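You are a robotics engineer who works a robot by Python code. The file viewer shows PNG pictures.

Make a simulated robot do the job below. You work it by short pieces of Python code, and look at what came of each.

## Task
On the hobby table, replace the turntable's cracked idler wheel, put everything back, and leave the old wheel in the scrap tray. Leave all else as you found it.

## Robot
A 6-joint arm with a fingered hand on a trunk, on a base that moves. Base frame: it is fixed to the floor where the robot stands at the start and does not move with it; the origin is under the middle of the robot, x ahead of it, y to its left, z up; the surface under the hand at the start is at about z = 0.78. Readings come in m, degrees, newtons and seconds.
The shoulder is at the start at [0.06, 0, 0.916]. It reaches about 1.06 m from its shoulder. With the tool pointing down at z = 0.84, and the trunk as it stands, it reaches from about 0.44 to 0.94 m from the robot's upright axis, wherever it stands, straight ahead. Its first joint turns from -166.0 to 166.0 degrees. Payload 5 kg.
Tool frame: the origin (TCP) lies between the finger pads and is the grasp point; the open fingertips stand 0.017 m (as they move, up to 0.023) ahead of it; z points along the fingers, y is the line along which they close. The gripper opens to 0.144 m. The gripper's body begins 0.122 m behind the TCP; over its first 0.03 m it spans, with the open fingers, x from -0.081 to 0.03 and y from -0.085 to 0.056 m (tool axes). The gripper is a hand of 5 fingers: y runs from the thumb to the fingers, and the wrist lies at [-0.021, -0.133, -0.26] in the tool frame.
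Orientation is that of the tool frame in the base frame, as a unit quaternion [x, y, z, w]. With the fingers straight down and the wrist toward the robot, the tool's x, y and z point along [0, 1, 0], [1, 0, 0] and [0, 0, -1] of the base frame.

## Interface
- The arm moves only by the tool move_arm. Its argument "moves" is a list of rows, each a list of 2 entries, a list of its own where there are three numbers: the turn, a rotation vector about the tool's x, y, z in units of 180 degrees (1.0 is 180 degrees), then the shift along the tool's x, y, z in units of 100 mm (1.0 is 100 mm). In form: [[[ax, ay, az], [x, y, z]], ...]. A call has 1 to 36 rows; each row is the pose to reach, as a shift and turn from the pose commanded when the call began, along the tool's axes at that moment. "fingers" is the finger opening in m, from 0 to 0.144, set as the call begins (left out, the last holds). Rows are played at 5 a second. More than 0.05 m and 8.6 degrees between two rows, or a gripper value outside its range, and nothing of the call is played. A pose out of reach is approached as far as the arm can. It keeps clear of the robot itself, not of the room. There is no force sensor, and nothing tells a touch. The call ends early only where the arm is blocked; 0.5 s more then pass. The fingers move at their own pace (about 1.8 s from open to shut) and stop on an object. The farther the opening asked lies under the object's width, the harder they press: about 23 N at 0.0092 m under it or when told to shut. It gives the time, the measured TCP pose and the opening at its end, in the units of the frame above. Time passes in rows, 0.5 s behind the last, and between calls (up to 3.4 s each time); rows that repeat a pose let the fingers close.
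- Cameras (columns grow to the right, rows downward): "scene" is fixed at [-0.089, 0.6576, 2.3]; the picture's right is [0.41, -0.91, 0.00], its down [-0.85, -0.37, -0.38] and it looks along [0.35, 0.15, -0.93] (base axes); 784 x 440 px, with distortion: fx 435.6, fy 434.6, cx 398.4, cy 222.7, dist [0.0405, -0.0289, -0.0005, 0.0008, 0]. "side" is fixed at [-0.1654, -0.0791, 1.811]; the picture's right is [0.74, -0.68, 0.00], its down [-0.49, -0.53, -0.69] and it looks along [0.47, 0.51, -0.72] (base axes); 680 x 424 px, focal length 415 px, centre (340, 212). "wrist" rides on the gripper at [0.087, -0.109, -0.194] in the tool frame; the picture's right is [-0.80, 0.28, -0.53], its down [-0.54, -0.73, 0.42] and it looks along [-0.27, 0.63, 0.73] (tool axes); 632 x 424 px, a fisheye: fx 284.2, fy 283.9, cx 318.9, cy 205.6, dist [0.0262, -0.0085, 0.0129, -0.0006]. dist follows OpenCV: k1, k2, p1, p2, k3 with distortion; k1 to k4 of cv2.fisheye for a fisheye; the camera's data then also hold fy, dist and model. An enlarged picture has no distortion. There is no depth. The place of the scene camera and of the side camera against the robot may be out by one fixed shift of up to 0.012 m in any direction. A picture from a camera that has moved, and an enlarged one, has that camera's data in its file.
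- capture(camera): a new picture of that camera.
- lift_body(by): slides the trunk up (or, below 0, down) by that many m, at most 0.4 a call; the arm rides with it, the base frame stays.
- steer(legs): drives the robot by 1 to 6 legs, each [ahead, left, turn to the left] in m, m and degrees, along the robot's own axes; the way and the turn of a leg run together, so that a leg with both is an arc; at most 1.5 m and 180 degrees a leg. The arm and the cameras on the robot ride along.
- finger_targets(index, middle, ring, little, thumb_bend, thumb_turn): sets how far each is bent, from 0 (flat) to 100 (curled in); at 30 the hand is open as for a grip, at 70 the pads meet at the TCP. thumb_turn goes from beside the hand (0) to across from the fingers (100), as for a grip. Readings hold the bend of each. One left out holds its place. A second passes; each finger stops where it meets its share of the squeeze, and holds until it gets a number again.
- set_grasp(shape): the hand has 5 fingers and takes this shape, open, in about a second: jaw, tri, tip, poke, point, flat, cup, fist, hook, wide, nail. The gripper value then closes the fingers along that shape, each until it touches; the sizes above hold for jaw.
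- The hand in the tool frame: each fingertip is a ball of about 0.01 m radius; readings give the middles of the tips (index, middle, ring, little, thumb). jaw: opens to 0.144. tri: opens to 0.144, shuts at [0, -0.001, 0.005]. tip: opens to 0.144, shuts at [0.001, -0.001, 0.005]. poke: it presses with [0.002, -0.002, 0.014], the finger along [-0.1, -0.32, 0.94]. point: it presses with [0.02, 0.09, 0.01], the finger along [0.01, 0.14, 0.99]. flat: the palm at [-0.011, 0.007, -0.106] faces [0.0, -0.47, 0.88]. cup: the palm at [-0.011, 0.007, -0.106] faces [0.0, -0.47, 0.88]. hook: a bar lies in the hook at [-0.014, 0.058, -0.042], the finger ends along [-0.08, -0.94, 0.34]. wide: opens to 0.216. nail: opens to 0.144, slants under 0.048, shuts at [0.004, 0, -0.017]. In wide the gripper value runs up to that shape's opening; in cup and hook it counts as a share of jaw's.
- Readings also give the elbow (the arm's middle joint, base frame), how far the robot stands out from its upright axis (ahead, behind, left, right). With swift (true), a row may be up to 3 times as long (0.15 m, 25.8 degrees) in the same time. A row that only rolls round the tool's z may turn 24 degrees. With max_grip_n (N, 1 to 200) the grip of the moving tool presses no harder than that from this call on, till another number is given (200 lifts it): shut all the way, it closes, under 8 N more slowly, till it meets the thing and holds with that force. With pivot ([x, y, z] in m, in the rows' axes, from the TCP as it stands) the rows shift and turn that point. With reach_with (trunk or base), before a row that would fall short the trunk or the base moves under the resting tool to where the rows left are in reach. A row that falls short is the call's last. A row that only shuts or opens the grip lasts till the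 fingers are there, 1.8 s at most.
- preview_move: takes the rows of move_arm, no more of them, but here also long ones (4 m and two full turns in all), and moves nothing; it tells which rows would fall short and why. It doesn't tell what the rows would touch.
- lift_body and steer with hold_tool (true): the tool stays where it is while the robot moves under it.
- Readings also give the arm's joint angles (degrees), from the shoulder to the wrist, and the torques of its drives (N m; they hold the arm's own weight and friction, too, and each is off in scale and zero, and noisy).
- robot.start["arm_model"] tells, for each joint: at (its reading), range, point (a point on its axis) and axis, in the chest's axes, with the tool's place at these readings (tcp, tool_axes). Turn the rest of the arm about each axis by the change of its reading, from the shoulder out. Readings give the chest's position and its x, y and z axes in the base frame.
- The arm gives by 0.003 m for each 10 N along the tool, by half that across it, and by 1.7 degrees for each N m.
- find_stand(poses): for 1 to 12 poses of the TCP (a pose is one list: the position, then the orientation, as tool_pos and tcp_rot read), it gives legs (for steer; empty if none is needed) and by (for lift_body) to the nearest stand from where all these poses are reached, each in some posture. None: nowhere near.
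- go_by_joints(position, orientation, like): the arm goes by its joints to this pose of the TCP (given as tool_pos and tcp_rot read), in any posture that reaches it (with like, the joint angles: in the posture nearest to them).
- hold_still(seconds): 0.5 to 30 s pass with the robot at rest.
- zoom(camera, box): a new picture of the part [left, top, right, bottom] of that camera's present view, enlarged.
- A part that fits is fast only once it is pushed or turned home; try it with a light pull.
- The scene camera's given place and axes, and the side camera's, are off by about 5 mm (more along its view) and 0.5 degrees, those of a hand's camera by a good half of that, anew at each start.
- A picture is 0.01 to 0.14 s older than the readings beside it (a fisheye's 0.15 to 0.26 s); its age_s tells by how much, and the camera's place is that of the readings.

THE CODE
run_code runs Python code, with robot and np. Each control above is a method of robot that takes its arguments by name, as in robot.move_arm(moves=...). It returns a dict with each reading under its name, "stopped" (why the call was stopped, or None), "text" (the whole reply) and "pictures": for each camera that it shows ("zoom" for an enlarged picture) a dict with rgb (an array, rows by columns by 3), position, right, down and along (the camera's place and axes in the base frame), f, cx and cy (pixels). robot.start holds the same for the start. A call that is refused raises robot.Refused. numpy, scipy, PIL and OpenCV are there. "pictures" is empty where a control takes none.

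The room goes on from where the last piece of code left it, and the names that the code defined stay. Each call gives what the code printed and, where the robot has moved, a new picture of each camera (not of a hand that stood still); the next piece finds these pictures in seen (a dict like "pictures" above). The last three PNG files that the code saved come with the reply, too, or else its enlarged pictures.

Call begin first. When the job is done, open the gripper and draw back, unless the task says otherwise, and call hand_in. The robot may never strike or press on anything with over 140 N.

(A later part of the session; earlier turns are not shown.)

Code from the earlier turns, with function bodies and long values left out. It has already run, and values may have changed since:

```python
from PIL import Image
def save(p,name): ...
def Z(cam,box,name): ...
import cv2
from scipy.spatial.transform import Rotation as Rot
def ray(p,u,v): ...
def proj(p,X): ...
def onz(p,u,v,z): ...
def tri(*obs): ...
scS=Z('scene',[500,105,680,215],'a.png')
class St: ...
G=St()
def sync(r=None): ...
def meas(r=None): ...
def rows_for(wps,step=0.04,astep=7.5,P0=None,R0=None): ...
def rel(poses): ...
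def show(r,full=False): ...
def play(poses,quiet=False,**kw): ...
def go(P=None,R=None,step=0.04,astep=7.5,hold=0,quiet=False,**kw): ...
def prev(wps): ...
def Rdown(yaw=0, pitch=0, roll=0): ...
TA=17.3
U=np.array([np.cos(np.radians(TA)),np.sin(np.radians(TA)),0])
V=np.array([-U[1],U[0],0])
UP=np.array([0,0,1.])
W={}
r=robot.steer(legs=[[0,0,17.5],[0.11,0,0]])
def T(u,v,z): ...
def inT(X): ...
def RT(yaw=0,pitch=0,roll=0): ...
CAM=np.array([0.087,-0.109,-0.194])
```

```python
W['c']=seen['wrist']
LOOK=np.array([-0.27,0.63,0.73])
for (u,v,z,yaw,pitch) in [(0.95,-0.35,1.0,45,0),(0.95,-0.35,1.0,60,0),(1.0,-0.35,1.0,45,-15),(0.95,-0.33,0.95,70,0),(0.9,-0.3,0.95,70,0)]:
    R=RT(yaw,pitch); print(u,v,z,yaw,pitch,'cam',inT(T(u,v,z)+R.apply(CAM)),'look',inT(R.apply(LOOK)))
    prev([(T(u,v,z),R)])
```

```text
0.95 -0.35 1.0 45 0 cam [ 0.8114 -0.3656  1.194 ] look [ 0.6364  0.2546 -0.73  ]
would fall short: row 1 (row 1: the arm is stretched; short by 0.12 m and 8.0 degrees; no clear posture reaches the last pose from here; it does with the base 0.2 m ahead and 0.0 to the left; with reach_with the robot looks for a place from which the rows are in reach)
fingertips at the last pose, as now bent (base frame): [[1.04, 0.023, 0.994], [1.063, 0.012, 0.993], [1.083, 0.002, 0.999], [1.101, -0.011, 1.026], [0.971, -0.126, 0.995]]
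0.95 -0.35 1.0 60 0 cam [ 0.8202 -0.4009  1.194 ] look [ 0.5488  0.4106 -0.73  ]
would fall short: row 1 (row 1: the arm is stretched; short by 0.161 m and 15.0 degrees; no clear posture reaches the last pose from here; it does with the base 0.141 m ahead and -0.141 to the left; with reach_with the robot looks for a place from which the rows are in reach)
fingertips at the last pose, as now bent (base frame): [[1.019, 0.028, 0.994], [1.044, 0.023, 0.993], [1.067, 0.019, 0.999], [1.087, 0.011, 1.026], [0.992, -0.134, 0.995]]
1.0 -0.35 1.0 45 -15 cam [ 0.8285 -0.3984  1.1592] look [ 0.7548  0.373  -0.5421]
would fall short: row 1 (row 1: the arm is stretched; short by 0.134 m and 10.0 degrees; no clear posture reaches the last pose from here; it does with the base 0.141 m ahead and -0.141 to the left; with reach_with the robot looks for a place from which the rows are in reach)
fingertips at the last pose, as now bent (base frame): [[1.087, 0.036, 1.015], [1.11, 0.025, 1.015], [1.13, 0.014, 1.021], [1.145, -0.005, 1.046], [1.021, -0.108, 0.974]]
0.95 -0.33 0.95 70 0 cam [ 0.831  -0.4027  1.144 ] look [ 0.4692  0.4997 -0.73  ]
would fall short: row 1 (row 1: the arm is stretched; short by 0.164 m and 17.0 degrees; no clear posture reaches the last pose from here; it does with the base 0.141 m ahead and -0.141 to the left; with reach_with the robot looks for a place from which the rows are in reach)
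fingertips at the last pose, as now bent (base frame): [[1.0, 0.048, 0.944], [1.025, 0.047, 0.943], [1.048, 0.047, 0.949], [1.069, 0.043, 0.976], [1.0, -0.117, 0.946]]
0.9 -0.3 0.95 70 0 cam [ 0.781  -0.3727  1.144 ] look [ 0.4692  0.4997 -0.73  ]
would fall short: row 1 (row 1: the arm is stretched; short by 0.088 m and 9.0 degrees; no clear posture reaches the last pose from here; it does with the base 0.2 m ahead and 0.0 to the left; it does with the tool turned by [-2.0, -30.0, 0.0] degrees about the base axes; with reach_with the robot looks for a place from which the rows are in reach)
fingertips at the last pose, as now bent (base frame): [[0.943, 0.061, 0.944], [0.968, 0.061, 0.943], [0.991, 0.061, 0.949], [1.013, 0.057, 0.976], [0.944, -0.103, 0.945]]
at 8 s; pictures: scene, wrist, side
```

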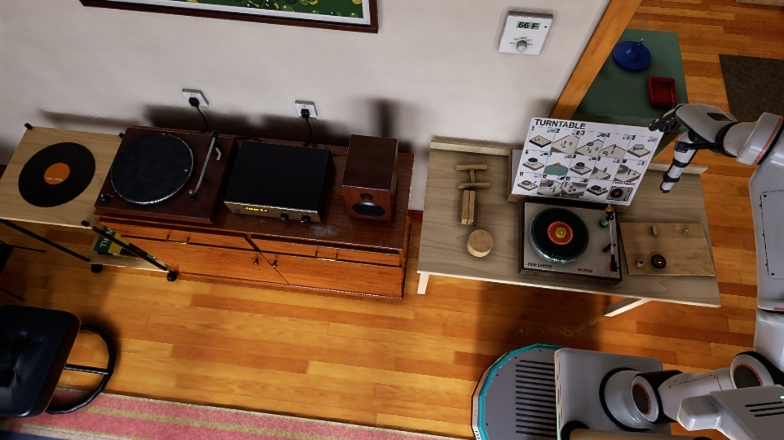

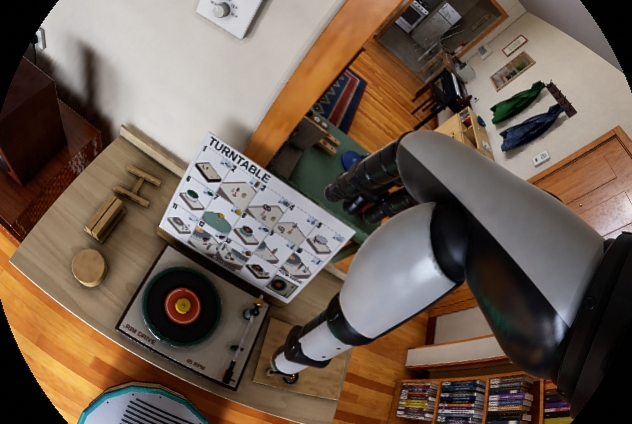

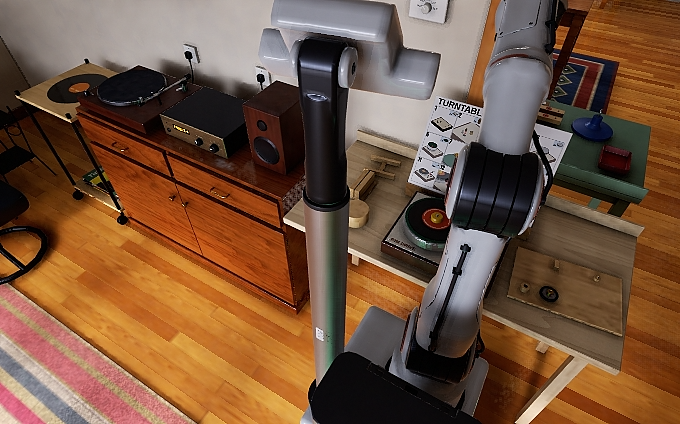

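```python
from scipy.optimize import least_squares
AM=robot.start['arm_model']
def chest(r=None):
    r=r or G.last
    return np.array(r['chest position']), np.array(r['chest axes']).T
def fk(q,ch=None,pts=False):
    c,C=ch or chest()
    Rm=np.eye(3);t=np.zeros(3);PP=[]
    for i in range(7):
        a=np.array(AM['axis'][i]);p=np.array(AM['point'][i])
        PP.append(c+C@(Rm@p+t))
        if np.linalg.norm(a)<0.5: continue
        Ri=Rot.from_rotvec(a/np.linalg.norm(a)*np.radians(q[i]-AM['at'][i])).as_matrix()
        t=Rm@(p-Ri@p)+t; Rm=Rm@Ri
    P=c+C@(Rm@np.array(AM['tcp'])+t); R=Rot.from_matrix(C@Rm@np.array(AM['tool_axes']).T)
    return (P,R,np.array(PP)) if pts else (P,R)
P,R=fk(G.last['joint angles']); print(P,G.P,np.degrees((R*G.R.inv()).as_rotvec()))
idx=[0,1,3,4,5,6]
LO=np.array([AM['range'][i][0] for i in idx]);HI=np.array([AM['range'][i][1] for i in idx])
def ik(P,R,q0=None,ch=None):
    q0=np.array(G.last['joint angles'] if q0 is None else q0,float)
    def f(x):
        q=np.zeros(7);q[idx]=x;p,r=fk(q,ch)
        return np.r_[(p-P)*1000,np.degrees((r*R.inv()).as_rotvec())*3]
    s=least_squares(f,np.clip(q0[idx],LO+.01,HI-.01),bounds=(LO,HI),max_nfev=60)
    q=np.zeros(7);q[idx]=s.x
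    return q,np.linalg.norm(s.fun)
for (u,v,z,yaw,pitch,roll) in [(1.05,-0.4,1.0,10,-40,0),(1.05,-0.4,1.0,20,-40,0),(1.0,-0.4,1.0,20,-30,0),(1.0,-0.45,1.0,10,-30,0),(1.0,-0.4,1.0,0,-30,30),(1.0,-0.4,1.0,0,-30,-30)]:
    R=RT(yaw,pitch,roll); cam=T(u,v,z)+R.apply(CAM); d=T(1.05,0.05,0.8)-cam; d/=np.linalg.norm(d)
    dt=R.inv().apply(d)
    print(u,v,z,yaw,pitch,roll,'cam',inT(cam),'img dir',dt@[-0.80,0.28,-0.53],dt@[-0.54,-0.73,0.42],dt@LOOK, ik(T(u,v,z),R))
```

```text
[0.6186 0.2975 1.4084] [0.6462 0.3064 1.3976] [ 0.5473 -1.2698 -0.1751]
1.05 -0.4 1.0 10 -40 0 cam [ 0.8299 -0.3505  1.0785] img dir -0.9048820087832636 -0.10244010980456834 0.4098616424796717 (array([ 37.0924,  83.7383,   0.    ,  11.7549, -88.0444, -53.9765, 108.582 ]), np.float64(2.9851845718937104))
1.05 -0.4 1.0 20 -40 0 cam [ 0.8246 -0.3895  1.0785] img dir -0.8423063729463207 -0.11600496258764006 0.5237103266533727 (array([ 37.9939,  84.1584,   0.    ,  11.7556, -83.8136, -59.6098, 105.0874]), np.float64(24.90977025591855))
1.0 -0.4 1.0 20 -30 0 cam [ 0.7904 -0.3837  1.1135] img dir -0.759296066360913 -0.1837449615997086 0.623061212418565 (array([ 39.5554,  80.6097,   0.    ,  11.7504,  46.7519,  68.4929, -99.0231]), np.float64(10.484410575932406))
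1.0 -0.45 1.0 10 -30 0 cam [ 0.7964 -0.3976  1.1135] img dir -0.8508039964539539 -0.20587004487866079 0.48224821451497146 (array([ 40.797 ,  80.6046,   0.    ,  11.7498,  47.3599,  59.7945, -91.6   ]), np.float64(8.174056843883857))
1.0 -0.4 1.0 0 -30 30 cam [ 0.7998 -0.4217  1.1287] img dir -0.735770298793361 0.1594151320771209 0.6526095409459364 (array([ 41.5624,  83.5723,   0.    ,  11.751 ,  55.5756,  69.1179, -81.3572]), np.float64(25.186087010626036))
1.0 -0.4 1.0 0 -30 -30 cam [ 0.8433 -0.2277  1.0533] img dir -0.8890971002836389 -0.4571624974204963 0.06326350391831993 (array([ 25.9289,  48.2558,   0.    ,  73.3651,  -0.6418, -16.5888, -18.4934]), np.float64(3.148913014724821e-13))
at 8 s; pictures: none, as the robot has not moved
```

```python
def chest(r=None):
    r=r or G.last
    c,C=np.array(r['chest position']), np.array(r['chest axes']).T
    p,R=fk(r['joint angles'],(c,C)); P,Rm=meas(r)
    D=(Rm*R.inv()).as_matrix()
    return P+D@(c-p), D@C
print('riser',inT(onz(scS,82,177,0.825)),inT(onz(scS,63,385,0.765)),inT(onz(scS,550,432,0.765)))
print('rail',inT(onz(scS,0,198,0.765)),inT(onz(scS,784,275,0.765)))
ch=chest()
for (u,v,z,yaw,pitch,roll) in [(1.0,-0.36,0.95,15,-30,0),(1.02,-0.36,0.95,15,-40,0),(1.05,-0.36,0.95,10,-45,0)]:
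    R=RT(yaw,pitch,roll); cam=T(u,v,z)+R.apply(CAM); d=T(1.05,0.05,0.8)-cam; d/=np.linalg.norm(d)
    dt=R.inv().apply(d)
    print(u,v,z,yaw,pitch,roll,'cam',inT(cam),'img dir',dt@[-0.80,0.28,-0.53],dt@[-0.54,-0.73,0.42],dt@LOOK, ik(T(u,v,z),R,ch=ch))
prev([(T(0.75,-0.3,1.25),RT(10,0)),(T(0.9,-0.36,1.1),RT(15,-20)),(T(1.02,-0.36,0.95),RT(15,-40))])
```

```text
riser [1.073  0.3194 0.825 ] [0.8764 0.32   0.765 ] [ 0.88   -0.1418  0.765 ]
rail [1.078  0.3875 0.765 ] [ 1.0788 -0.3857  0.765 ]
1.0 -0.36 0.95 15 -30 0 cam [ 0.7926 -0.3255  1.0635] img dir -0.7651836175451979 -0.21646028346423687 0.6055613824117316 (array([  37.8443,   62.1179,    0.    ,   50.8973,   65.856 ,   56.5593, -117.4685]), np.float64(3.7114861853969104e-13))
1.02 -0.36 0.95 15 -40 0 cam [ 0.7964 -0.3299  1.0285] img dir -0.818937997040143 -0.15899147660340354 0.5495557730211065 (array([ 38.3179,  66.4786,   0.    ,  49.4244, -68.124 , -60.7637,  82.1865]), np.float64(2.887361582874978e-13))
1.05 -0.36 0.95 10 -45 0 cam [ 0.8239 -0.3115  1.0101] img dir -0.8924068266922319 -0.13206117750560326 0.4287993656275328 (array([ 36.2796,  68.5334,   0.    ,  49.0476, -58.069 , -56.5735,  73.606 ]), np.float64(5.16422367489775e-13))
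every row is in reach
fingertips at the last pose, as now bent (base frame): [[1.13, 0.0, 0.997], [1.145, -0.02, 0.997], [1.155, -0.041, 1.002], [1.15, -0.07, 1.021], [1.028, -0.075, 0.893]]
at 8 s; pictures: scene, wrist, side
```

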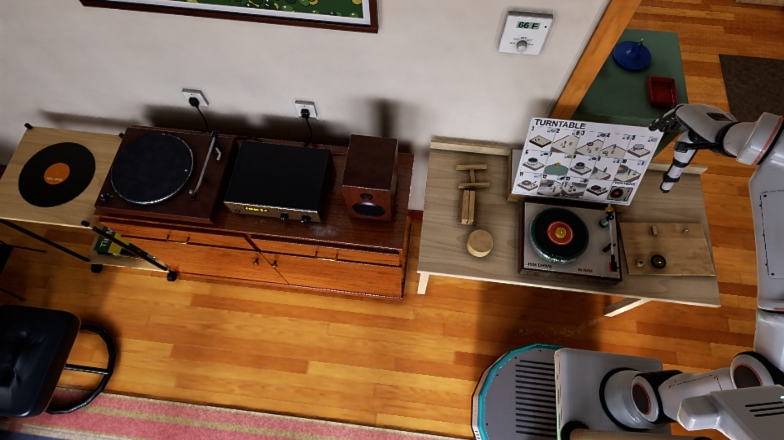

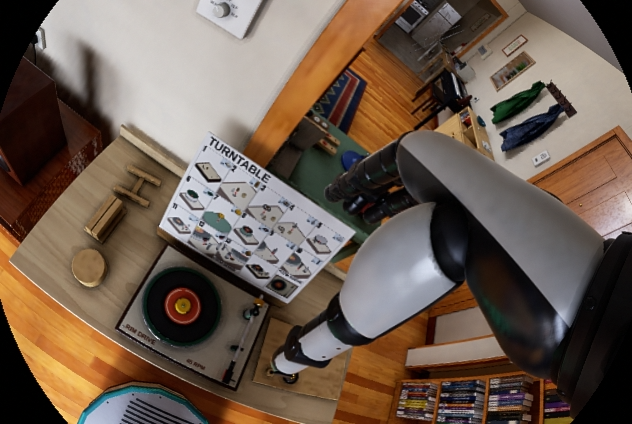

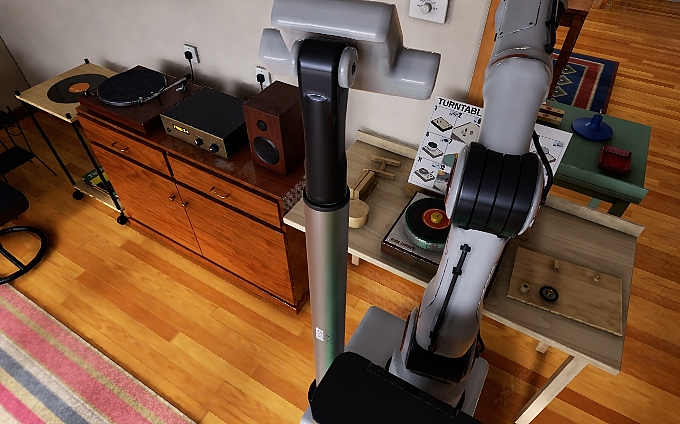

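```python
r=play(rows_for([(T(0.75,-0.3,1.3),RT(10,0)),(T(0.9,-0.36,1.15),RT(15,-20)),(T(1.02,-0.36,0.98),RT(15,-35))]))
show(r,True)
W['d']=r['pictures']['wrist']
Z('wrist',[0,60,260,320],'a.png')
```

```text
t 13.7 pos [ 1.0809 -0.0427  0.9795] err mm [-0.011  -2.3085 -0.5   ] rot err [0.25 0.36 0.19] w 0.1438 stopped None
t 13.7 pos [ 1.0809 -0.0427  0.9795] err mm [-0.011  -2.3085 -0.5   ] rot err [0.25 0.36 0.19] w 0.1438 stopped None
 joints [37.8, 63.9, 0.0, 46.1, 68.7, 58.6, -118.0] tq [1.8, -58.4, -0.72, -24.43, 2.73, 1.74, 0.17]
 bend [30.0, 30.0, 30.0, 30.0, 30.0, 97.0] tips [[0.0085, 0.0815, 0.005], [-0.0158, 0.0823, 0.0067], [-0.0392, 0.0832, 0.0], [-0.061, 0.0799, -0.0262], [-0.0002, -0.0826, 0.0026]]
Traceback (most recent call last):
  File "code14", line 4, in <module>
    W['d']=r['pictures']['wrist']
           ~~~~~~~~~~~~~^^^^^^^^^
KeyError: 'wrist'
at 14 s; pictures: scene, wrist, side
```

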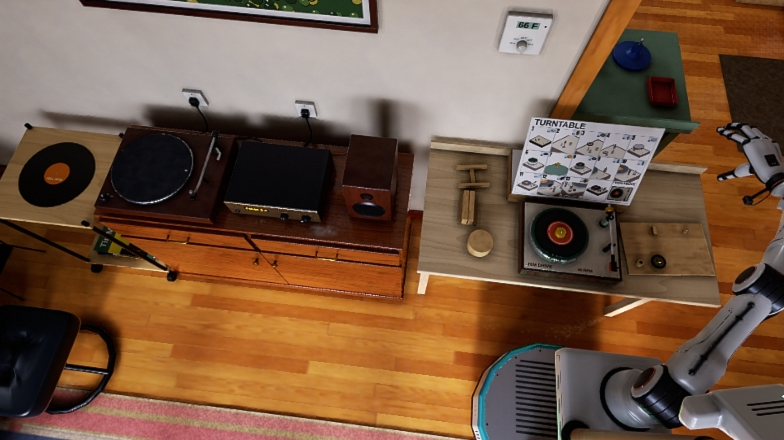

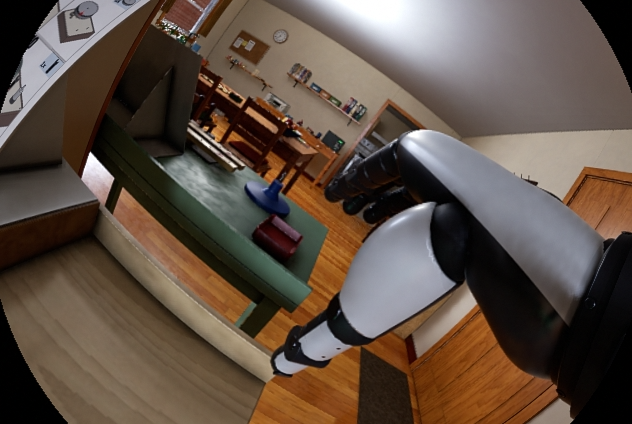

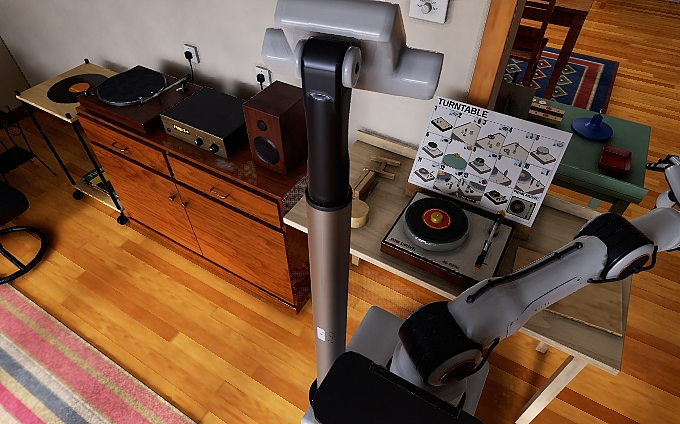

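```python
W['d']=seen['wrist']
Z('wrist',[230,170,330,270],'a.png')
Z('wrist',[60,20,300,260],'b.png')
Z('scene',[400,120,784,340],'c.png')
```

```text
at 14 s; pictures: a.png, b.png, c.png
```

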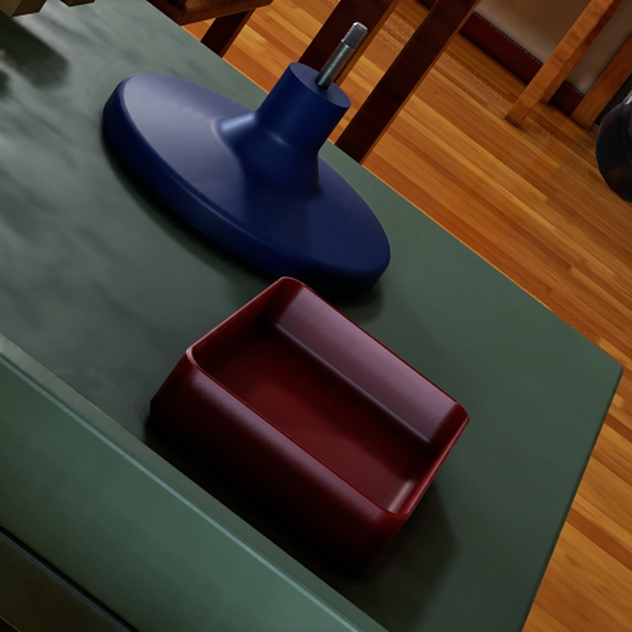

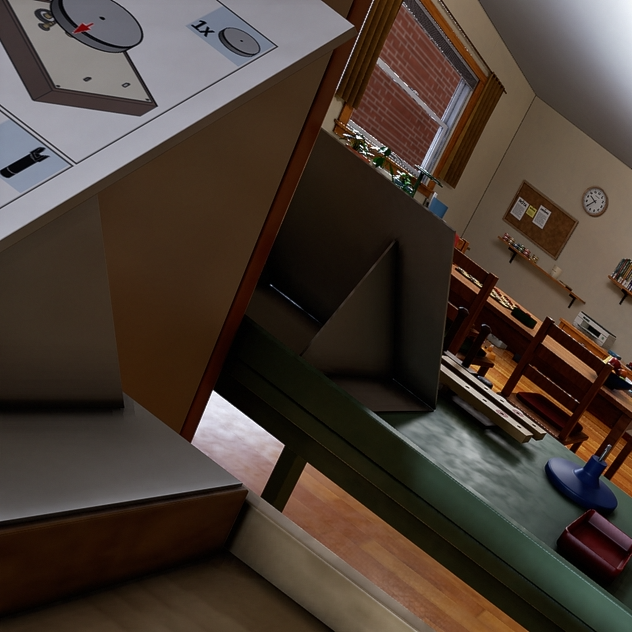

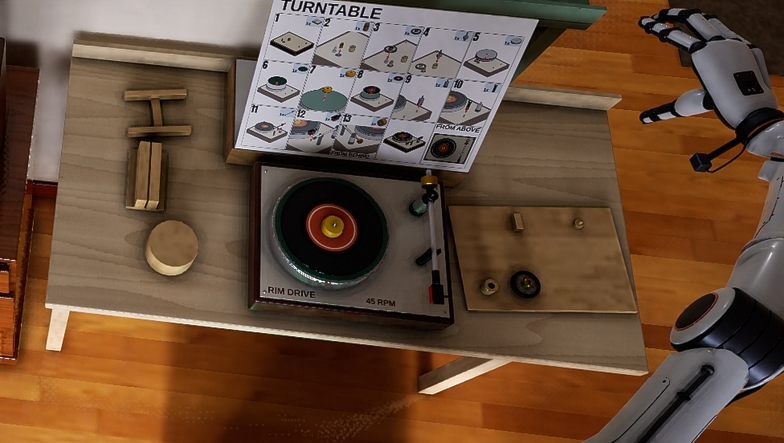

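```python
r=play(rows_for([(T(0.9,-0.36,1.15),RT(15,-20)),(T(0.75,-0.3,1.3),RT(10,0)),(T(0.66,0.0,1.3),RT(0,0))]))
r=robot.lift_body(by=-0.2); G.last=r; sync(); show(r,True)
r=go(T(0.66,0.02,0.98),RT(0,0)); show(r,True)
def cap(cam='wrist'):
    return robot.capture(camera=cam)['pictures'][cam]
```

```text
t 19.0 pos [0.6296 0.1948 1.2991] err mm [-0.5421 -1.4674 -0.9   ] rot err [ 0.34 -0.11 -0.15] w 0.1438 stopped None
t 22.0 pos [0.6289 0.1945 1.0995] err mm [0. 0. 0.] rot err [0. 0. 0.] w 0.1438 stopped None
 joints [4.2, -18.4, 0.0, 99.6, -16.4, 71.0, -24.3] tq [0.28, -19.67, -0.4, -24.67, 0.14, -2.7, 0.23]
 bend [30.0, 30.0, 30.0, 30.0, 30.0, 97.0] tips [[0.0085, 0.0815, 0.005], [-0.0158, 0.0823, 0.0067], [-0.0392, 0.0832, 0.0], [-0.061, 0.0799, -0.0262], [-0.0002, -0.0826, 0.0026]]
t 23.2 pos [0.6235 0.2137 0.9794] err mm [-0.6946 -1.6626 -0.6   ] rot err [-0.07 -0.09 -0.15] w 0.1438 stopped None
t 23.2 pos [0.6235 0.2137 0.9794] err mm [-0.6946 -1.6626 -0.6   ] rot err [-0.07 -0.09 -0.15] w 0.1438 stopped None
 joints [0.2, -19.8, 0.0, 117.5, -13.6, 51.2, -13.6] tq [1.4, -19.22, -0.55, -25.49, 0.11, -2.78, 0.17]
 bend [30.0, 30.0, 30.0, 30.0, 30.0, 97.0] tips [[0.0085, 0.0815, 0.005], [-0.0158, 0.0823, 0.0067], [-0.0392, 0.0832, 0.0], [-0.061, 0.0799, -0.0262], [-0.0002, -0.0826, 0.0026]]
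at 23 s; pictures: scene, wrist, side
```

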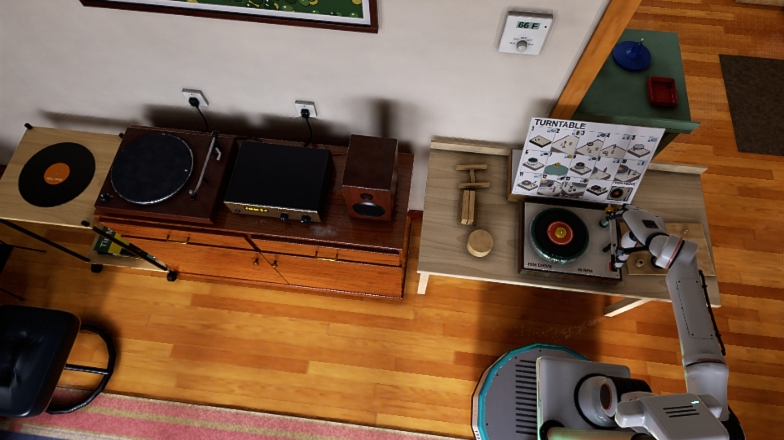

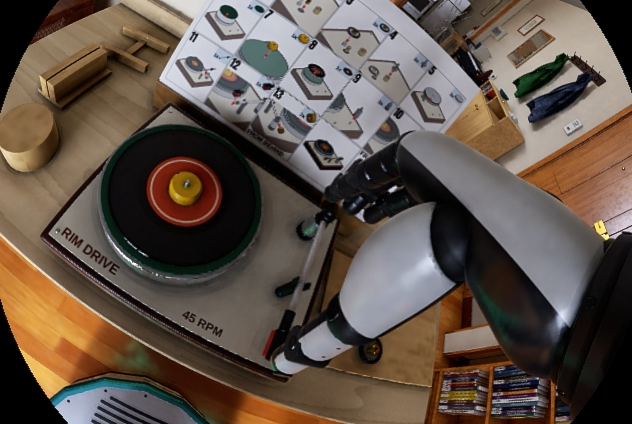

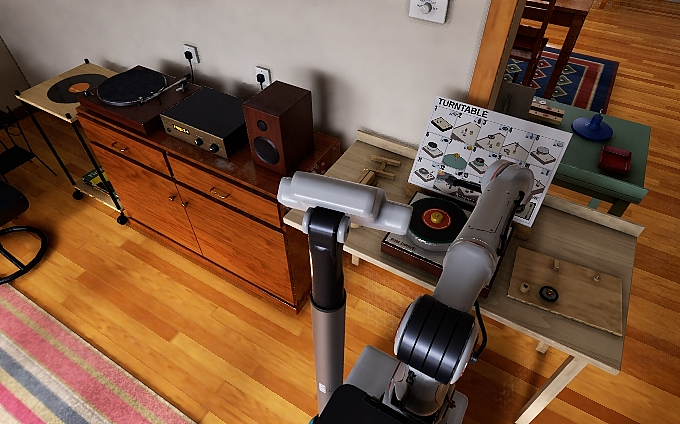

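```python
from PIL import ImageDraw
SIZE={'wrist':(632,424),'scene':(784,440),'side':(680,424)}
def virt(p,X,half,N=800,up=None):
    o=np.array(p['position'],float); a=np.array(X)-o; D=np.linalg.norm(a); a/=D
    upv=UP if up is None else np.array(up,float)
    if up is None and abs(a[2])>0.9: upv=U
    rt=np.cross(a,upv); rt/=np.linalg.norm(rt); dn=np.cross(a,rt)
    f=N/2*D/half
    q=dict(position=o,right=rt,down=dn,along=a,f=f,cx=(N-1)/2,cy=(N-1)/2)
    uu,vv=np.meshgrid(np.arange(N),np.arange(N))
    d=((uu-q['cx'])/f)[...,None]*rt+((vv-q['cy'])/f)[...,None]*dn+a
    m=proj(p,o+d.reshape(-1,3)).reshape(N,N,2).astype(np.float32)
    q['rgb']=cv2.remap(p['rgb'],m[...,0],m[...,1],cv2.INTER_CUBIC)
    return q
def look(X,half,cam='wrist',name=None,N=800,up=None,base=None,gain=1.0):
    b=base or cap(cam)
    q=virt(b,X,half,40,up)
    pts=[]
    for u,v in [(0,0),(39,0),(0,39),(39,39),(20,0),(0,20),(39,20),(20,39)]:
        o,d=ray(q,u,v); pts.append(proj(b,o+d))
    pts=np.array(pts); w,h=SIZE[cam]
    box=[int(max(0,np.floor(pts[:,0].min()))),int(max(0,np.floor(pts[:,1].min()))),int(min(w,np.ceil(pts[:,0].max()))),int(min(h,np.ceil(pts[:,1].max())))]
    z=robot.zoom(camera=cam,box=box)['pictures']['zoom']
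    q=virt(z,X,half,N,up); q['raw']=z; q['tool']=meas(); q['cam']=cam
    if name: savep(q,name,gain)
    return q
def bright(img,gain):
    if gain==1: return img
    return (255*(img/255.)**(1/gain)).astype(np.uint8)
def savep(q,name,gain=1.0): Image.fromarray(bright(q['rgb'],gain)).save(name)
SP=np.array([0.642,0.362,0.885])
A1=look(SP-[0,0,0.02],0.13,name='a.png',gain=1.3)
A2=look(SP-[0,0,0.01],0.035,name='b.png',gain=1.3)
A3=look(SP+T(-0.07,-0.05,-0.035),0.05,name='c.png',gain=1.3)
print(A1['raw']['f'],A2['raw']['f'],A2['raw']['rgb'].shape)
```

```text
476.4 1937.8 (632, 632, 3)
at 23 s; pictures: a.png, b.png, c.png
```

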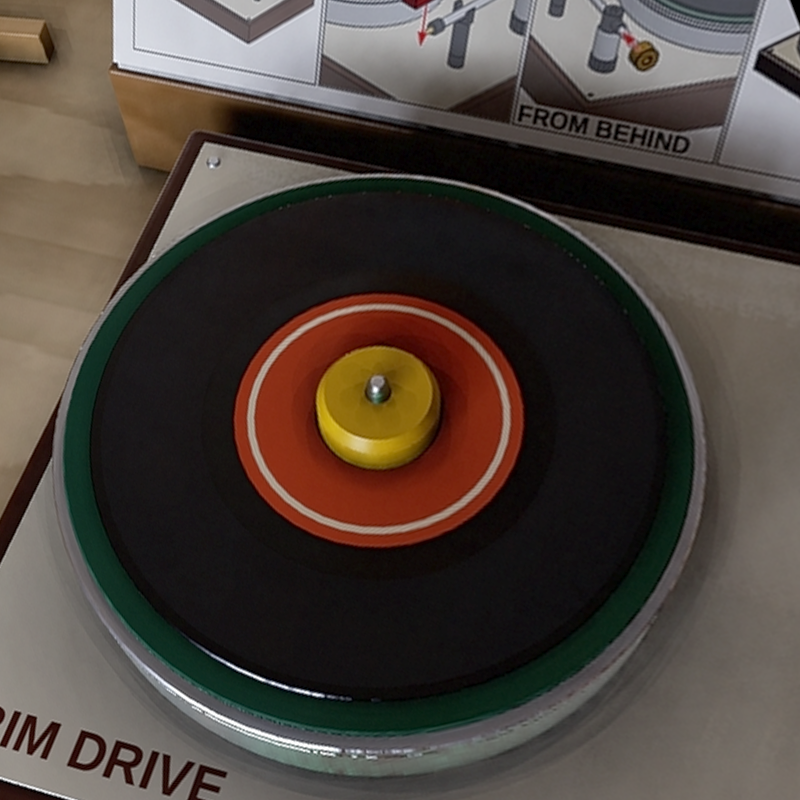

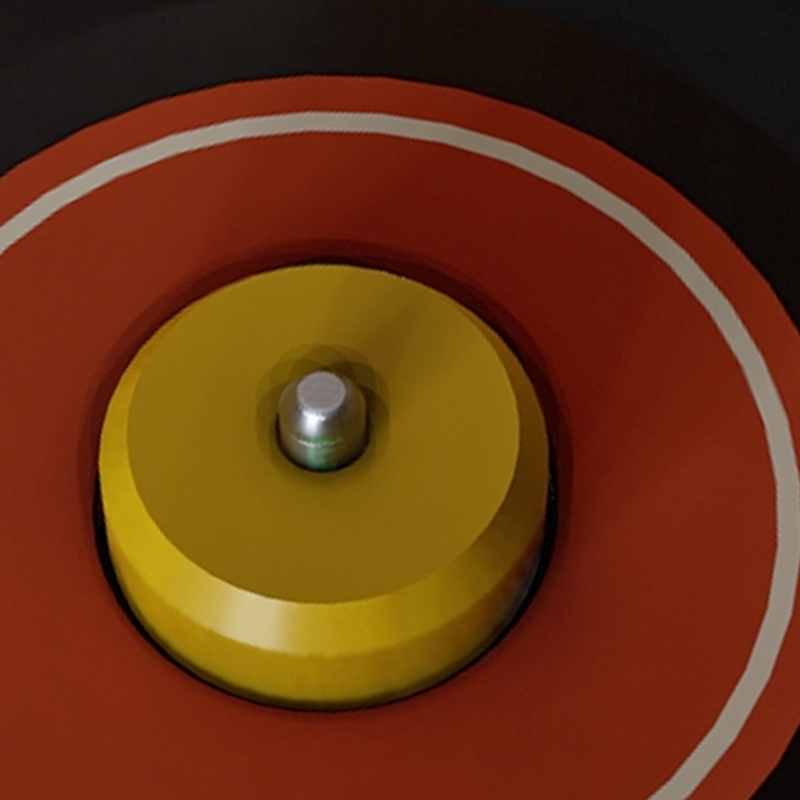

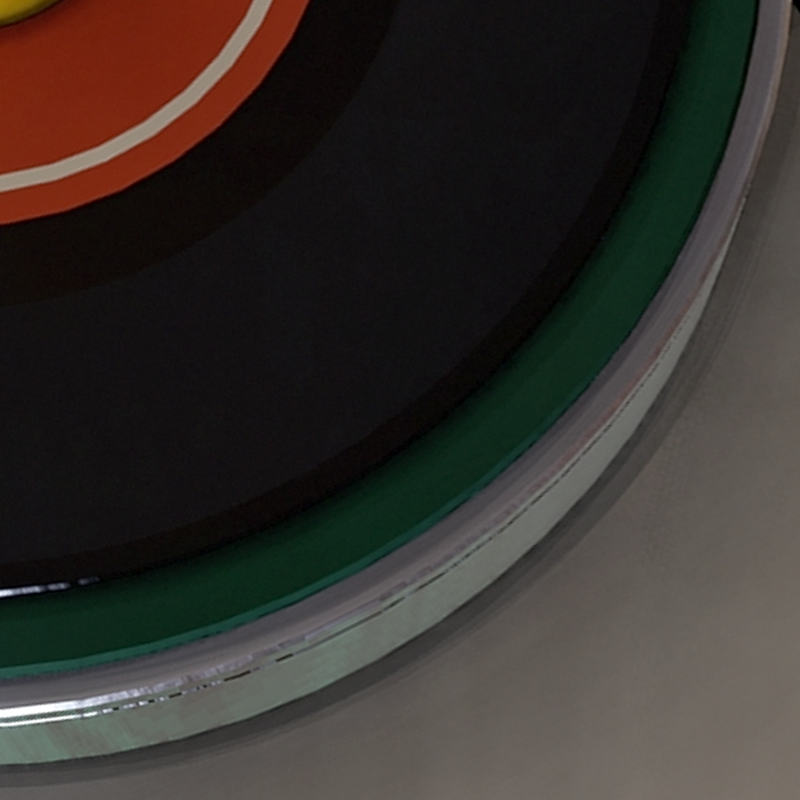

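```python
def ortho(p,C,half,N=400):
    # top view in table axes: up=U, left=V, plane z=C[2]
    s=(np.arange(N)-(N-1)/2)*2*half/N
    jj,ii=np.meshgrid(s,s)
    X=np.array(C)+(-ii)[...,None]*U+(-jj)[...,None]*V
    m=proj(p,X.reshape(-1,3)).reshape(N,N,2).astype(np.float32)
    return cv2.remap(p['rgb'],m[...,0],m[...,1],cv2.INTER_CUBIC)
def ortho_pt(C,half,N,col,row):
    return np.array(C)-(row-(N-1)/2)*2*half/N*U-(col-(N-1)/2)*2*half/N*V
def zbox(X,half,cam='wrist',base=None):
    b=base or cap(cam)
    q=dict(position=b['position']); o=np.array(b['position']); a=np.array(X)-o; a/=np.linalg.norm(a)
    rt=np.cross(a,U if abs(a@U)<0.9 else UP); rt/=np.linalg.norm(rt); dn=np.cross(a,rt)
    pts=proj(b,[np.array(X)+half*(np.cos(t)*rt+np.sin(t)*dn) for t in np.linspace(0,6.28,16)])
    w,h=SIZE[cam]
    c=proj(b,X)
    if not(3<c[0]<w-3 and 3<c[1]<h-3): return None
    box=[int(max(0,np.floor(pts[:,0].min()))),int(max(0,np.floor(pts[:,1].min()))),int(min(w,np.ceil(pts[:,0].max()))),int(min(h,np.ceil(pts[:,1].max())))]
    z=robot.zoom(camera=cam,box=box)['pictures']['zoom']; z['tool']=meas(); z['cam']=cam
    return z
w=cap()
F={'rim':onz(w,90,250,0.83),'rpm':onz(w,203,323,0.83),'ring':SP-[0,0,0.018]}
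print({k:inT(v) for k,v in F.items()})
CAL=[]
def calview():
    b=cap(); d={'full':b,'tool':meas(),'q':G.last['joint angles']}
    for k,X in F.items(): d[k]=zbox(X,0.055,base=b)
    CAL.append(d)
calview()
poses=[(0.66,0.10,0.97,0,0,0),(0.72,0.12,0.97,0,10,0),(0.60,0.05,0.97,0,-10,0),(0.66,0.06,0.97,30,0,0),(0.70,0.08,0.97,50,0,0),(0.62,0.08,0.98,-25,0,0),(0.58,0.10,0.98,-45,0,0),(0.66,0.1,1.08,0,0,0),(0.62,0.14,0.97,0,0,-20)]
ch=chest(); q=G.last['joint angles']
for u,v,z,a,b,c in poses:
    q,e=ik(T(u,v,z),RT(a,b,c),q,ch); print(q.round(0),round(e,2))
```

```text
{'rim': array([0.5969, 0.2172, 0.83  ]), 'rpm': array([0.5962, 0.0615, 0.83  ]), 'ring': array([0.7206, 0.1547, 0.867 ])}
[-14. -18.   0. 117. -26.  51.   6.] 0.0
[-13.  -0.   0.  98. -25.  65.  -2.] 0.0
[ -7. -37.   0. 135. -20.  40.   2.] 0.0
[  4. -15.   0. 114.  10.  58. -61.] 0.0
[  5.  -2.   0. 102.  15.  71. -87.] 0.0
[-22. -22.   0. 119. -50.  69.  39.] 0.0
[-33. -20.   0. 118. -65.  91.  59.] 0.0
[-14. -17.   0. 101. -29.  69.  -3.] 0.0
[-36. -15.   0. 116. -62.  72.  24.] 0.0
at 23 s; pictures: 064_zoom.png, 065_zoom.png, 066_zoom.png
```

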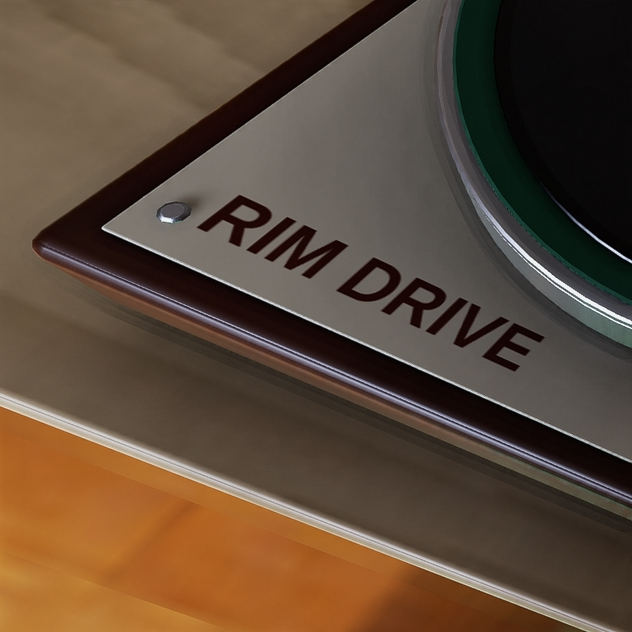

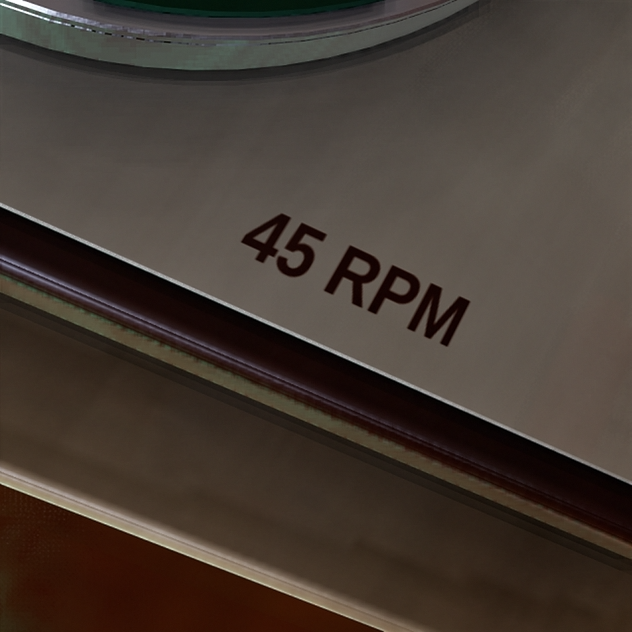

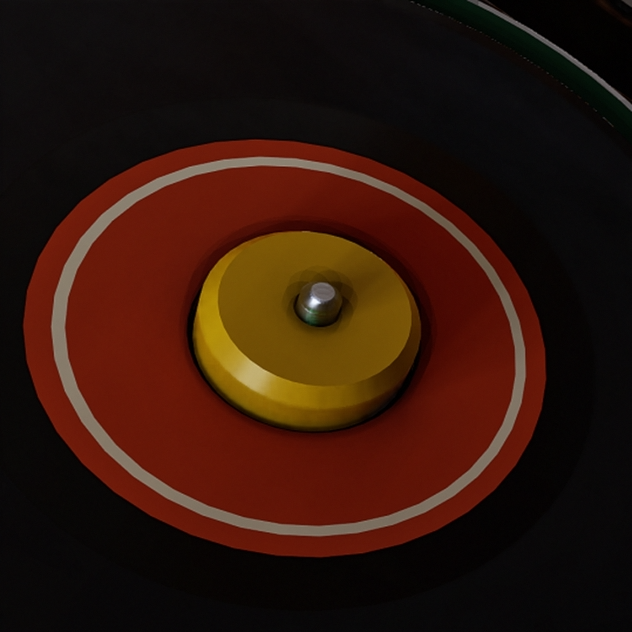

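```python
for u,v,z,a,b,c in poses:
    go(T(u,v,z),RT(a,b,c),hold=3); calview()
def mont(imgs,cols,name):
    h,w=imgs[0].shape[:2]; rows=(len(imgs)+cols-1)//cols
    M=np.zeros((rows*h,cols*w,3),np.uint8)
    for i,m in enumerate(imgs): M[i//cols*h:(i//cols+1)*h,i%cols*w:(i%cols+1)*w]=m
    Image.fromarray(M).save(name)
for k,n in zip(F,'abc'):
    mont([ortho(d[k],F[k],0.05,240) if d[k] else np.zeros((240,240,3),np.uint8) for d in CAL],5,n+'.png')
```

```text
t 24.4 pos [0.5999 0.2907 0.969 ] err mm [-0.5046 -1.0435 -1.    ] rot err [-0.2  -0.28 -0.15] w 0.1438 stopped None
t 25.5 pos [0.6522 0.3271 0.9689] err mm [ 0.4572 -1.5812 -1.1   ] rot err [-0.08  0.24 -0.07] w 0.1438 stopped None
!! time_s: 27.4
tool_pos: [0.5779, 0.2508, 0.9701]
tcp_rot: [0.592, 0.805, 0.035, 0.029]
width: 0.1438
shape: jaw
bend: [30.0, 30.0, 30.0, 30.0, 30.0, 97.0]
fingertips: [[0.0085, 0.0815, 0.005], [-0.0158, 0.0823, 0.0067], [-0.0392, 0.0832, 0.0], [-0.061, 0.0799, -0.0262], [-0.0002, -0.0826, 0.0026]]
joint angles: [-9.6, -28.3, 0.0, 127.0, -22.5, 44.9, 3.5]
joint torques: [0.51, -13.99, -0.26, -26.3, -0.45, -3.0, 0.2]
elbow: [0.0405, -0.0092, 1.2436]
out of reach, approached as far as the arm can: row 4 (row 4: the arm would meet the robot's body; short by 0.033 m and 5.0 degrees)
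joints allow a turn about the tool's z of: [220.0, -120.0]
trunk travel left (down, up): [-0.322, 0.268]
robot x, y, heading: [0.1027, 0.0319, 17.2]
stands out: [0.622, 0.318, 0.319, 0.319]
chest position: [0.1229, 0.0398, 0.9189]
chest axes: [[0.9547, 0.2966, -0.0234], [-0.2967, 0.955, -0.0005], [0.0222, 0.0074, 0.9997]]
t 27.4 pos [0.5779 0.2508 0.9701] err mm [19.9123 24.637   0.1   ] rot err [-1.72  4.49  0.01] w 0.1438 stopped None
t 29.1 pos [0.6136 0.2545 0.97  ] err mm [1.3004 0.9469 0.    ] rot err [-0.15 -0.06 -0.22] w 0.1438 stopped None
t 31.2 pos [0.6457 0.2847 0.9682] err mm [ 1.1574  0.1567 -1.8   ] rot err [ 0.07  0.34 -0.37] w 0.1438 stopped None
t 34.5 pos [0.57   0.2605 0.9791] err mm [ 1.8383 -0.2533 -0.9   ] rot err [ 0.32 -0.02  0.32] w 0.1438 stopped None
t 35.8 pos [0.5263 0.2697 0.9809] err mm [2.2762 1.7465 0.9   ] rot err [-0.04 -0.16  0.12] w 0.1438 stopped None
t 37.7 pos [0.6019 0.2911 1.0795] err mm [ 1.4954 -0.6435 -0.5   ] rot err [-0.02  0.16  0.11] w 0.1438 stopped None
t 39.2 pos [0.5531 0.3182 0.9693] err mm [ 2.7808  0.1611 -0.7   ] rot err [ 0.19  0.26 -0.07] w 0.1438 stopped None
at 39 s; pictures: scene, wrist, side, a.png, b.png, c.png
```

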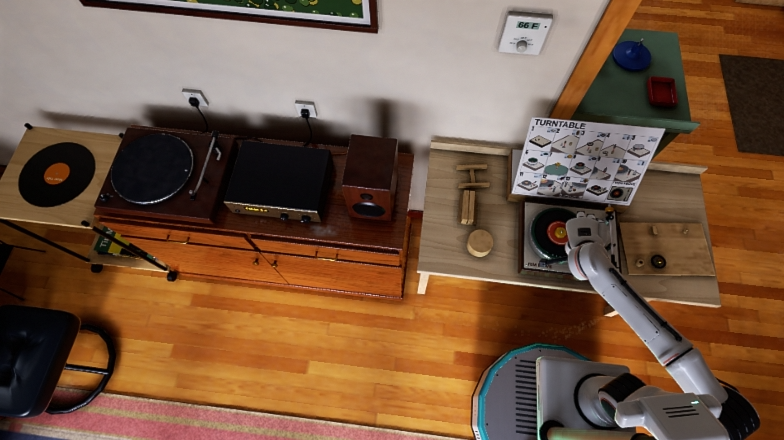

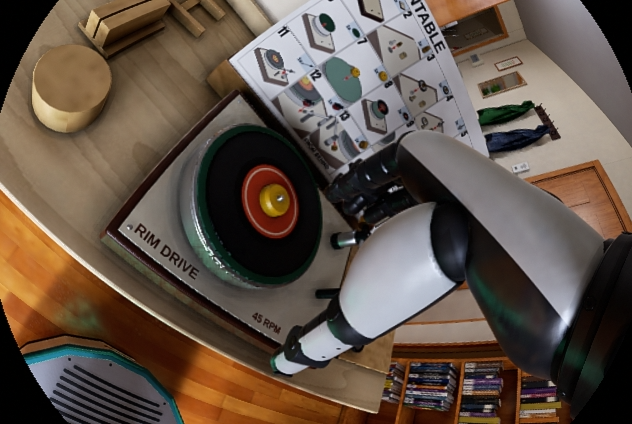

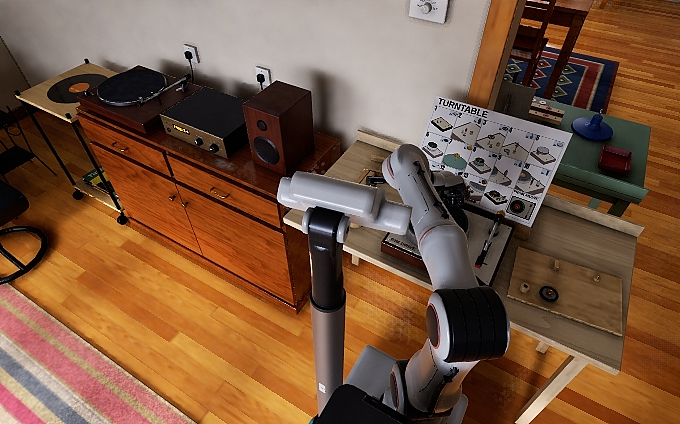

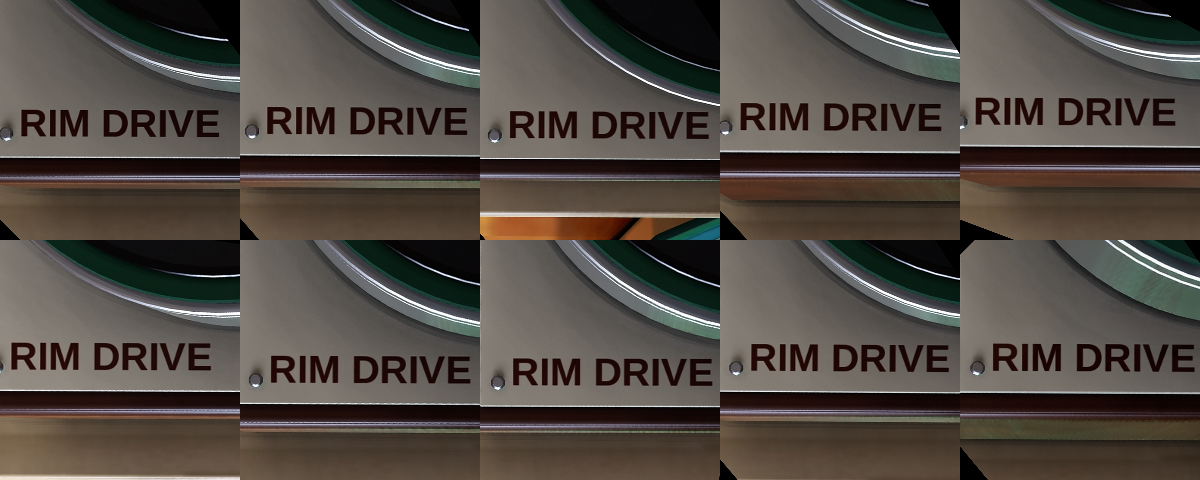

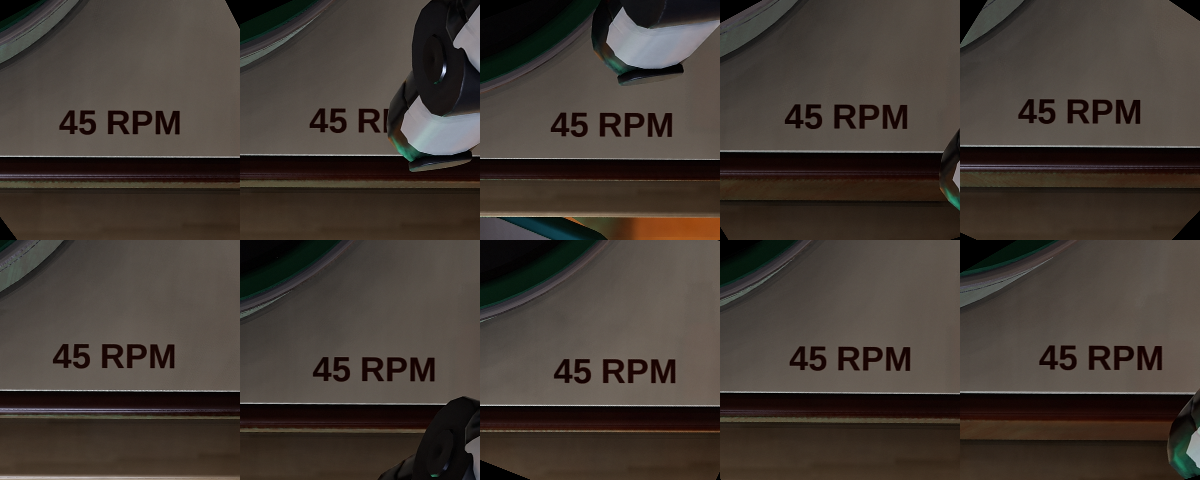

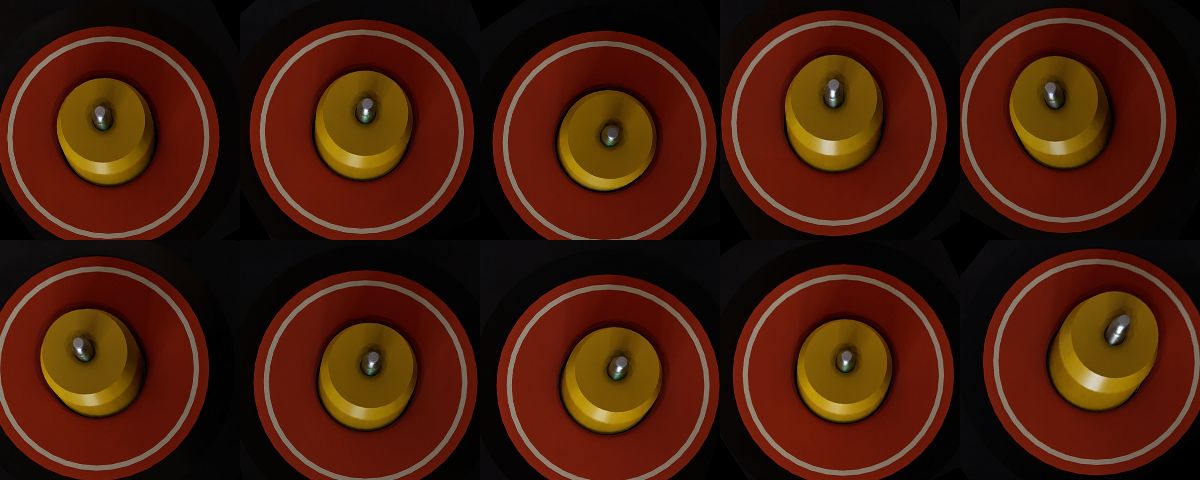

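```python
def letters(p,C,n):
    N=600;half=0.05
    im=ortho(p,C,half,N).astype(float)
    g=im[...,1]; bg=np.median(g[250:330,150:450][g[250:330,150:450]>np.percentile(g[250:330,150:450],60)])
    m=(g<bg*0.55).astype(np.uint8); m[:215]=0; m[362:]=0
    nl,lab,st,ce=cv2.connectedComponentsWithStats(m)
    L=[ce[i] for i in range(1,nl) if 55<st[i,3]<80 and st[i,2]<90 and st[i,4]>400]
    L.sort(key=lambda c:c[0])
    if len(L)!=n: return None
    return [proj(p,ortho_pt(C,half,N,*c)) for c in L]
def circfit(xy):
    A=np.c_[2*xy,np.ones(len(xy))]; s=np.linalg.lstsq(A,(xy**2).sum(1),rcond=None)[0]
    c=s[:2]; r=np.sqrt(s[2]+c@c)
    s=least_squares(lambda x:np.linalg.norm(xy-x[:2],axis=1)-x[2],[*c,r],loss='soft_l1',f_scale=1.0).x
    return s[:2],s[2]
def ringpts(p,C):
    N=700;half=0.056
    im=ortho(p,C,half,N).astype(float)
    m=((im[...,2]>55)&(im[...,1]>65)&(im[...,0]<im[...,2]*1.8)).astype(np.uint8)
    nl,lab,st,ce=cv2.connectedComponentsWithStats(m)
    ids=[i for i in range(1,nl) if max(st[i,2],st[i,3])>200 and st[i,4]<0.2*st[i,2]*st[i,3]]
    yy,xx=np.nonzero(np.isin(lab,ids)); xy=np.c_[xx,yy].astype(float)
    c,r=circfit(xy)
    ang=np.arctan2(*(xy-c).T[::-1]); rad=np.linalg.norm(xy-c,axis=1); pts=[]
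    for a in np.arange(-np.pi,np.pi,np.pi/12):
        k=(ang>=a)&(ang<a+np.pi/12)&(abs(rad-r)<16)
        if k.sum()>300:
            aa=ang[k].mean(); pts.append(c+rad[k].mean()*np.array([np.cos(aa),np.sin(aa)]))
    return np.array([proj(p,ortho_pt(C,half,N,*q)) for q in pts]), ortho_pt(C,half,N,*c), r*2*half/N
OBS=[];RINGS=[]
for i,d in enumerate(CAL):
    a=letters(d['rim'],F['rim'],8); b=letters(d['rpm'],F['rpm'],5)
    rp,c,r=ringpts(d['ring'],F['ring'])
    print(i,a is not None,b is not None,len(rp),inT(c),r)
    if a: OBS+=[(i,'rim',j,uv) for j,uv in enumerate(a)]
    if b: OBS+=[(i,'rpm',8+j,uv) for j,uv in enumerate(b)]
    RINGS.append(rp)
def corr(p,x):
    # x: shift (cam axes, m), rotvec (cam axes)
    M=np.array([p['right'],p['down'],p['along']]).T
    u,s,vt=np.linalg.svd(M); M=u@vt
    M2=M@Rot.from_rotvec(x[3:6]).as_matrix()
    q=dict(p); q['position']=np.array(p['position'])+M@x[:3]; q['right'],q['down'],q['along']=M2.T
    return q
X0=np.array([np.mean([onz(CAL[i][k],*uv,0.83)[:2] for i,k,j,uv in OBS if j==jj],0) for jj in range(13)])
def res(x,split=False):
    h=x[:6]; zd=x[6]; c=x[7:10]; rr=x[10]; XY=x[11:].reshape(13,2); o=[];o2=[]
    cache={}
    for i,k,j,uv in OBS:
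        if (i,k) not in cache: cache[i,k]=corr(CAL[i][k],h)
        o.append((onz(cache[i,k],*uv,zd)[:2]-XY[j])*1000)
    for i,rp in enumerate(RINGS):
        p=corr(CAL[i]['ring'],h)
        o2.append([(np.linalg.norm(onz(p,*uv,c[2])[:2]-c[:2])-rr)*1000 for uv in rp])
    if split: return o,o2
    return np.r_[np.ravel(o),np.concatenate(o2),h[:3]*1000/3*0.5,np.degrees(h[3:6])/0.3*0.5]
x0=np.r_[np.zeros(6),0.83,F['ring'],0.041,X0.ravel()]
s=least_squares(res,x0,x_scale=1e-3); x=s.x
print('shift mm',x[:3]*1000,'rot deg',np.degrees(x[3:6]),'deck z',x[6],'ring',inT(x[7:10]),x[10],'rms',np.sqrt(np.mean(s.fun**2)),'before',np.sqrt(np.mean(res(x0)**2)))
o,o2=res(x,True)
for i in range(len(CAL)):
    print(i,[np.round(np.mean([e for e,ob in zip(o,OBS) if ob[0]==i and ob[1]==k],0),2) for k in('rim','rpm') if any(ob[0]==i and ob[1]==k for ob in OBS)],np.round(np.std(o2[i]),2))
print('sd',np.sqrt(np.diag(np.linalg.inv(s.jac.T@s.jac)))[:11]*1000)
```

```text
0 True True 24 [0.7133 0.1596 0.867 ] 0.0410212308043933
1 True False 24 [0.7157 0.1539 0.867 ] 0.04142715686698318
2 True True 24 [0.711  0.1528 0.867 ] 0.0413667665782795
3 True True 24 [0.7193 0.1571 0.867 ] 0.04170792337439986
4 True True 24 [0.7205 0.1614 0.867 ] 0.041537638057823394
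5 True True 24 [0.7171 0.1643 0.867 ] 0.041404415512903976
6 True True 24 [0.7114 0.1524 0.867 ] 0.04129087447353849
7 True True 24 [0.71   0.1513 0.867 ] 0.04107487468860407
8 True True 24 [0.7144 0.1533 0.867 ] 0.0408287977131252
9 True True 24 [0.7198 0.1478 0.867 ] 0.04186651353116904
shift mm [-3.1693 -2.5099  3.2758] rot deg [-0.6827 -0.5287  0.3843] deck z 0.8374890352144444 ring [0.7048 0.1598 0.8791] 0.03883690767317669 rms 0.6765689327316581 before 4.495550775170422
0 [array([-0.55,  0.66]), array([-0.46,  1.41])] 0.97
1 [array([0.02, 0.2 ])] 0.23
2 [array([0.34, 0.51]), array([0.59, 0.31])] 0.62
3 [array([-0.02,  1.48]), array([0.22, 0.69])] 0.96
4 [array([1.04, 0.04]), array([ 1.35, -0.42])] 0.9
5 [array([-0.28, -0.97]), array([-0.02, -0.8 ])] 0.46
6 [array([-0.82, -0.69]), array([-0.75, -0.76])] 0.66
7 [array([ 0.25, -0.81]), array([0.18, 0.08])] 0.37
8 [array([0.25, 0.14]), array([ 0.07, -0.16])] 0.33
9 [array([-0.23, -0.56]), array([-1.18, -0.35])] 0.82
sd [0.7552 0.6546 1.0575 1.8417 2.048  1.8284 0.6654 0.223  0.196  0.7331 0.1122]
at 39 s; pictures: none, as the robot has not moved
```

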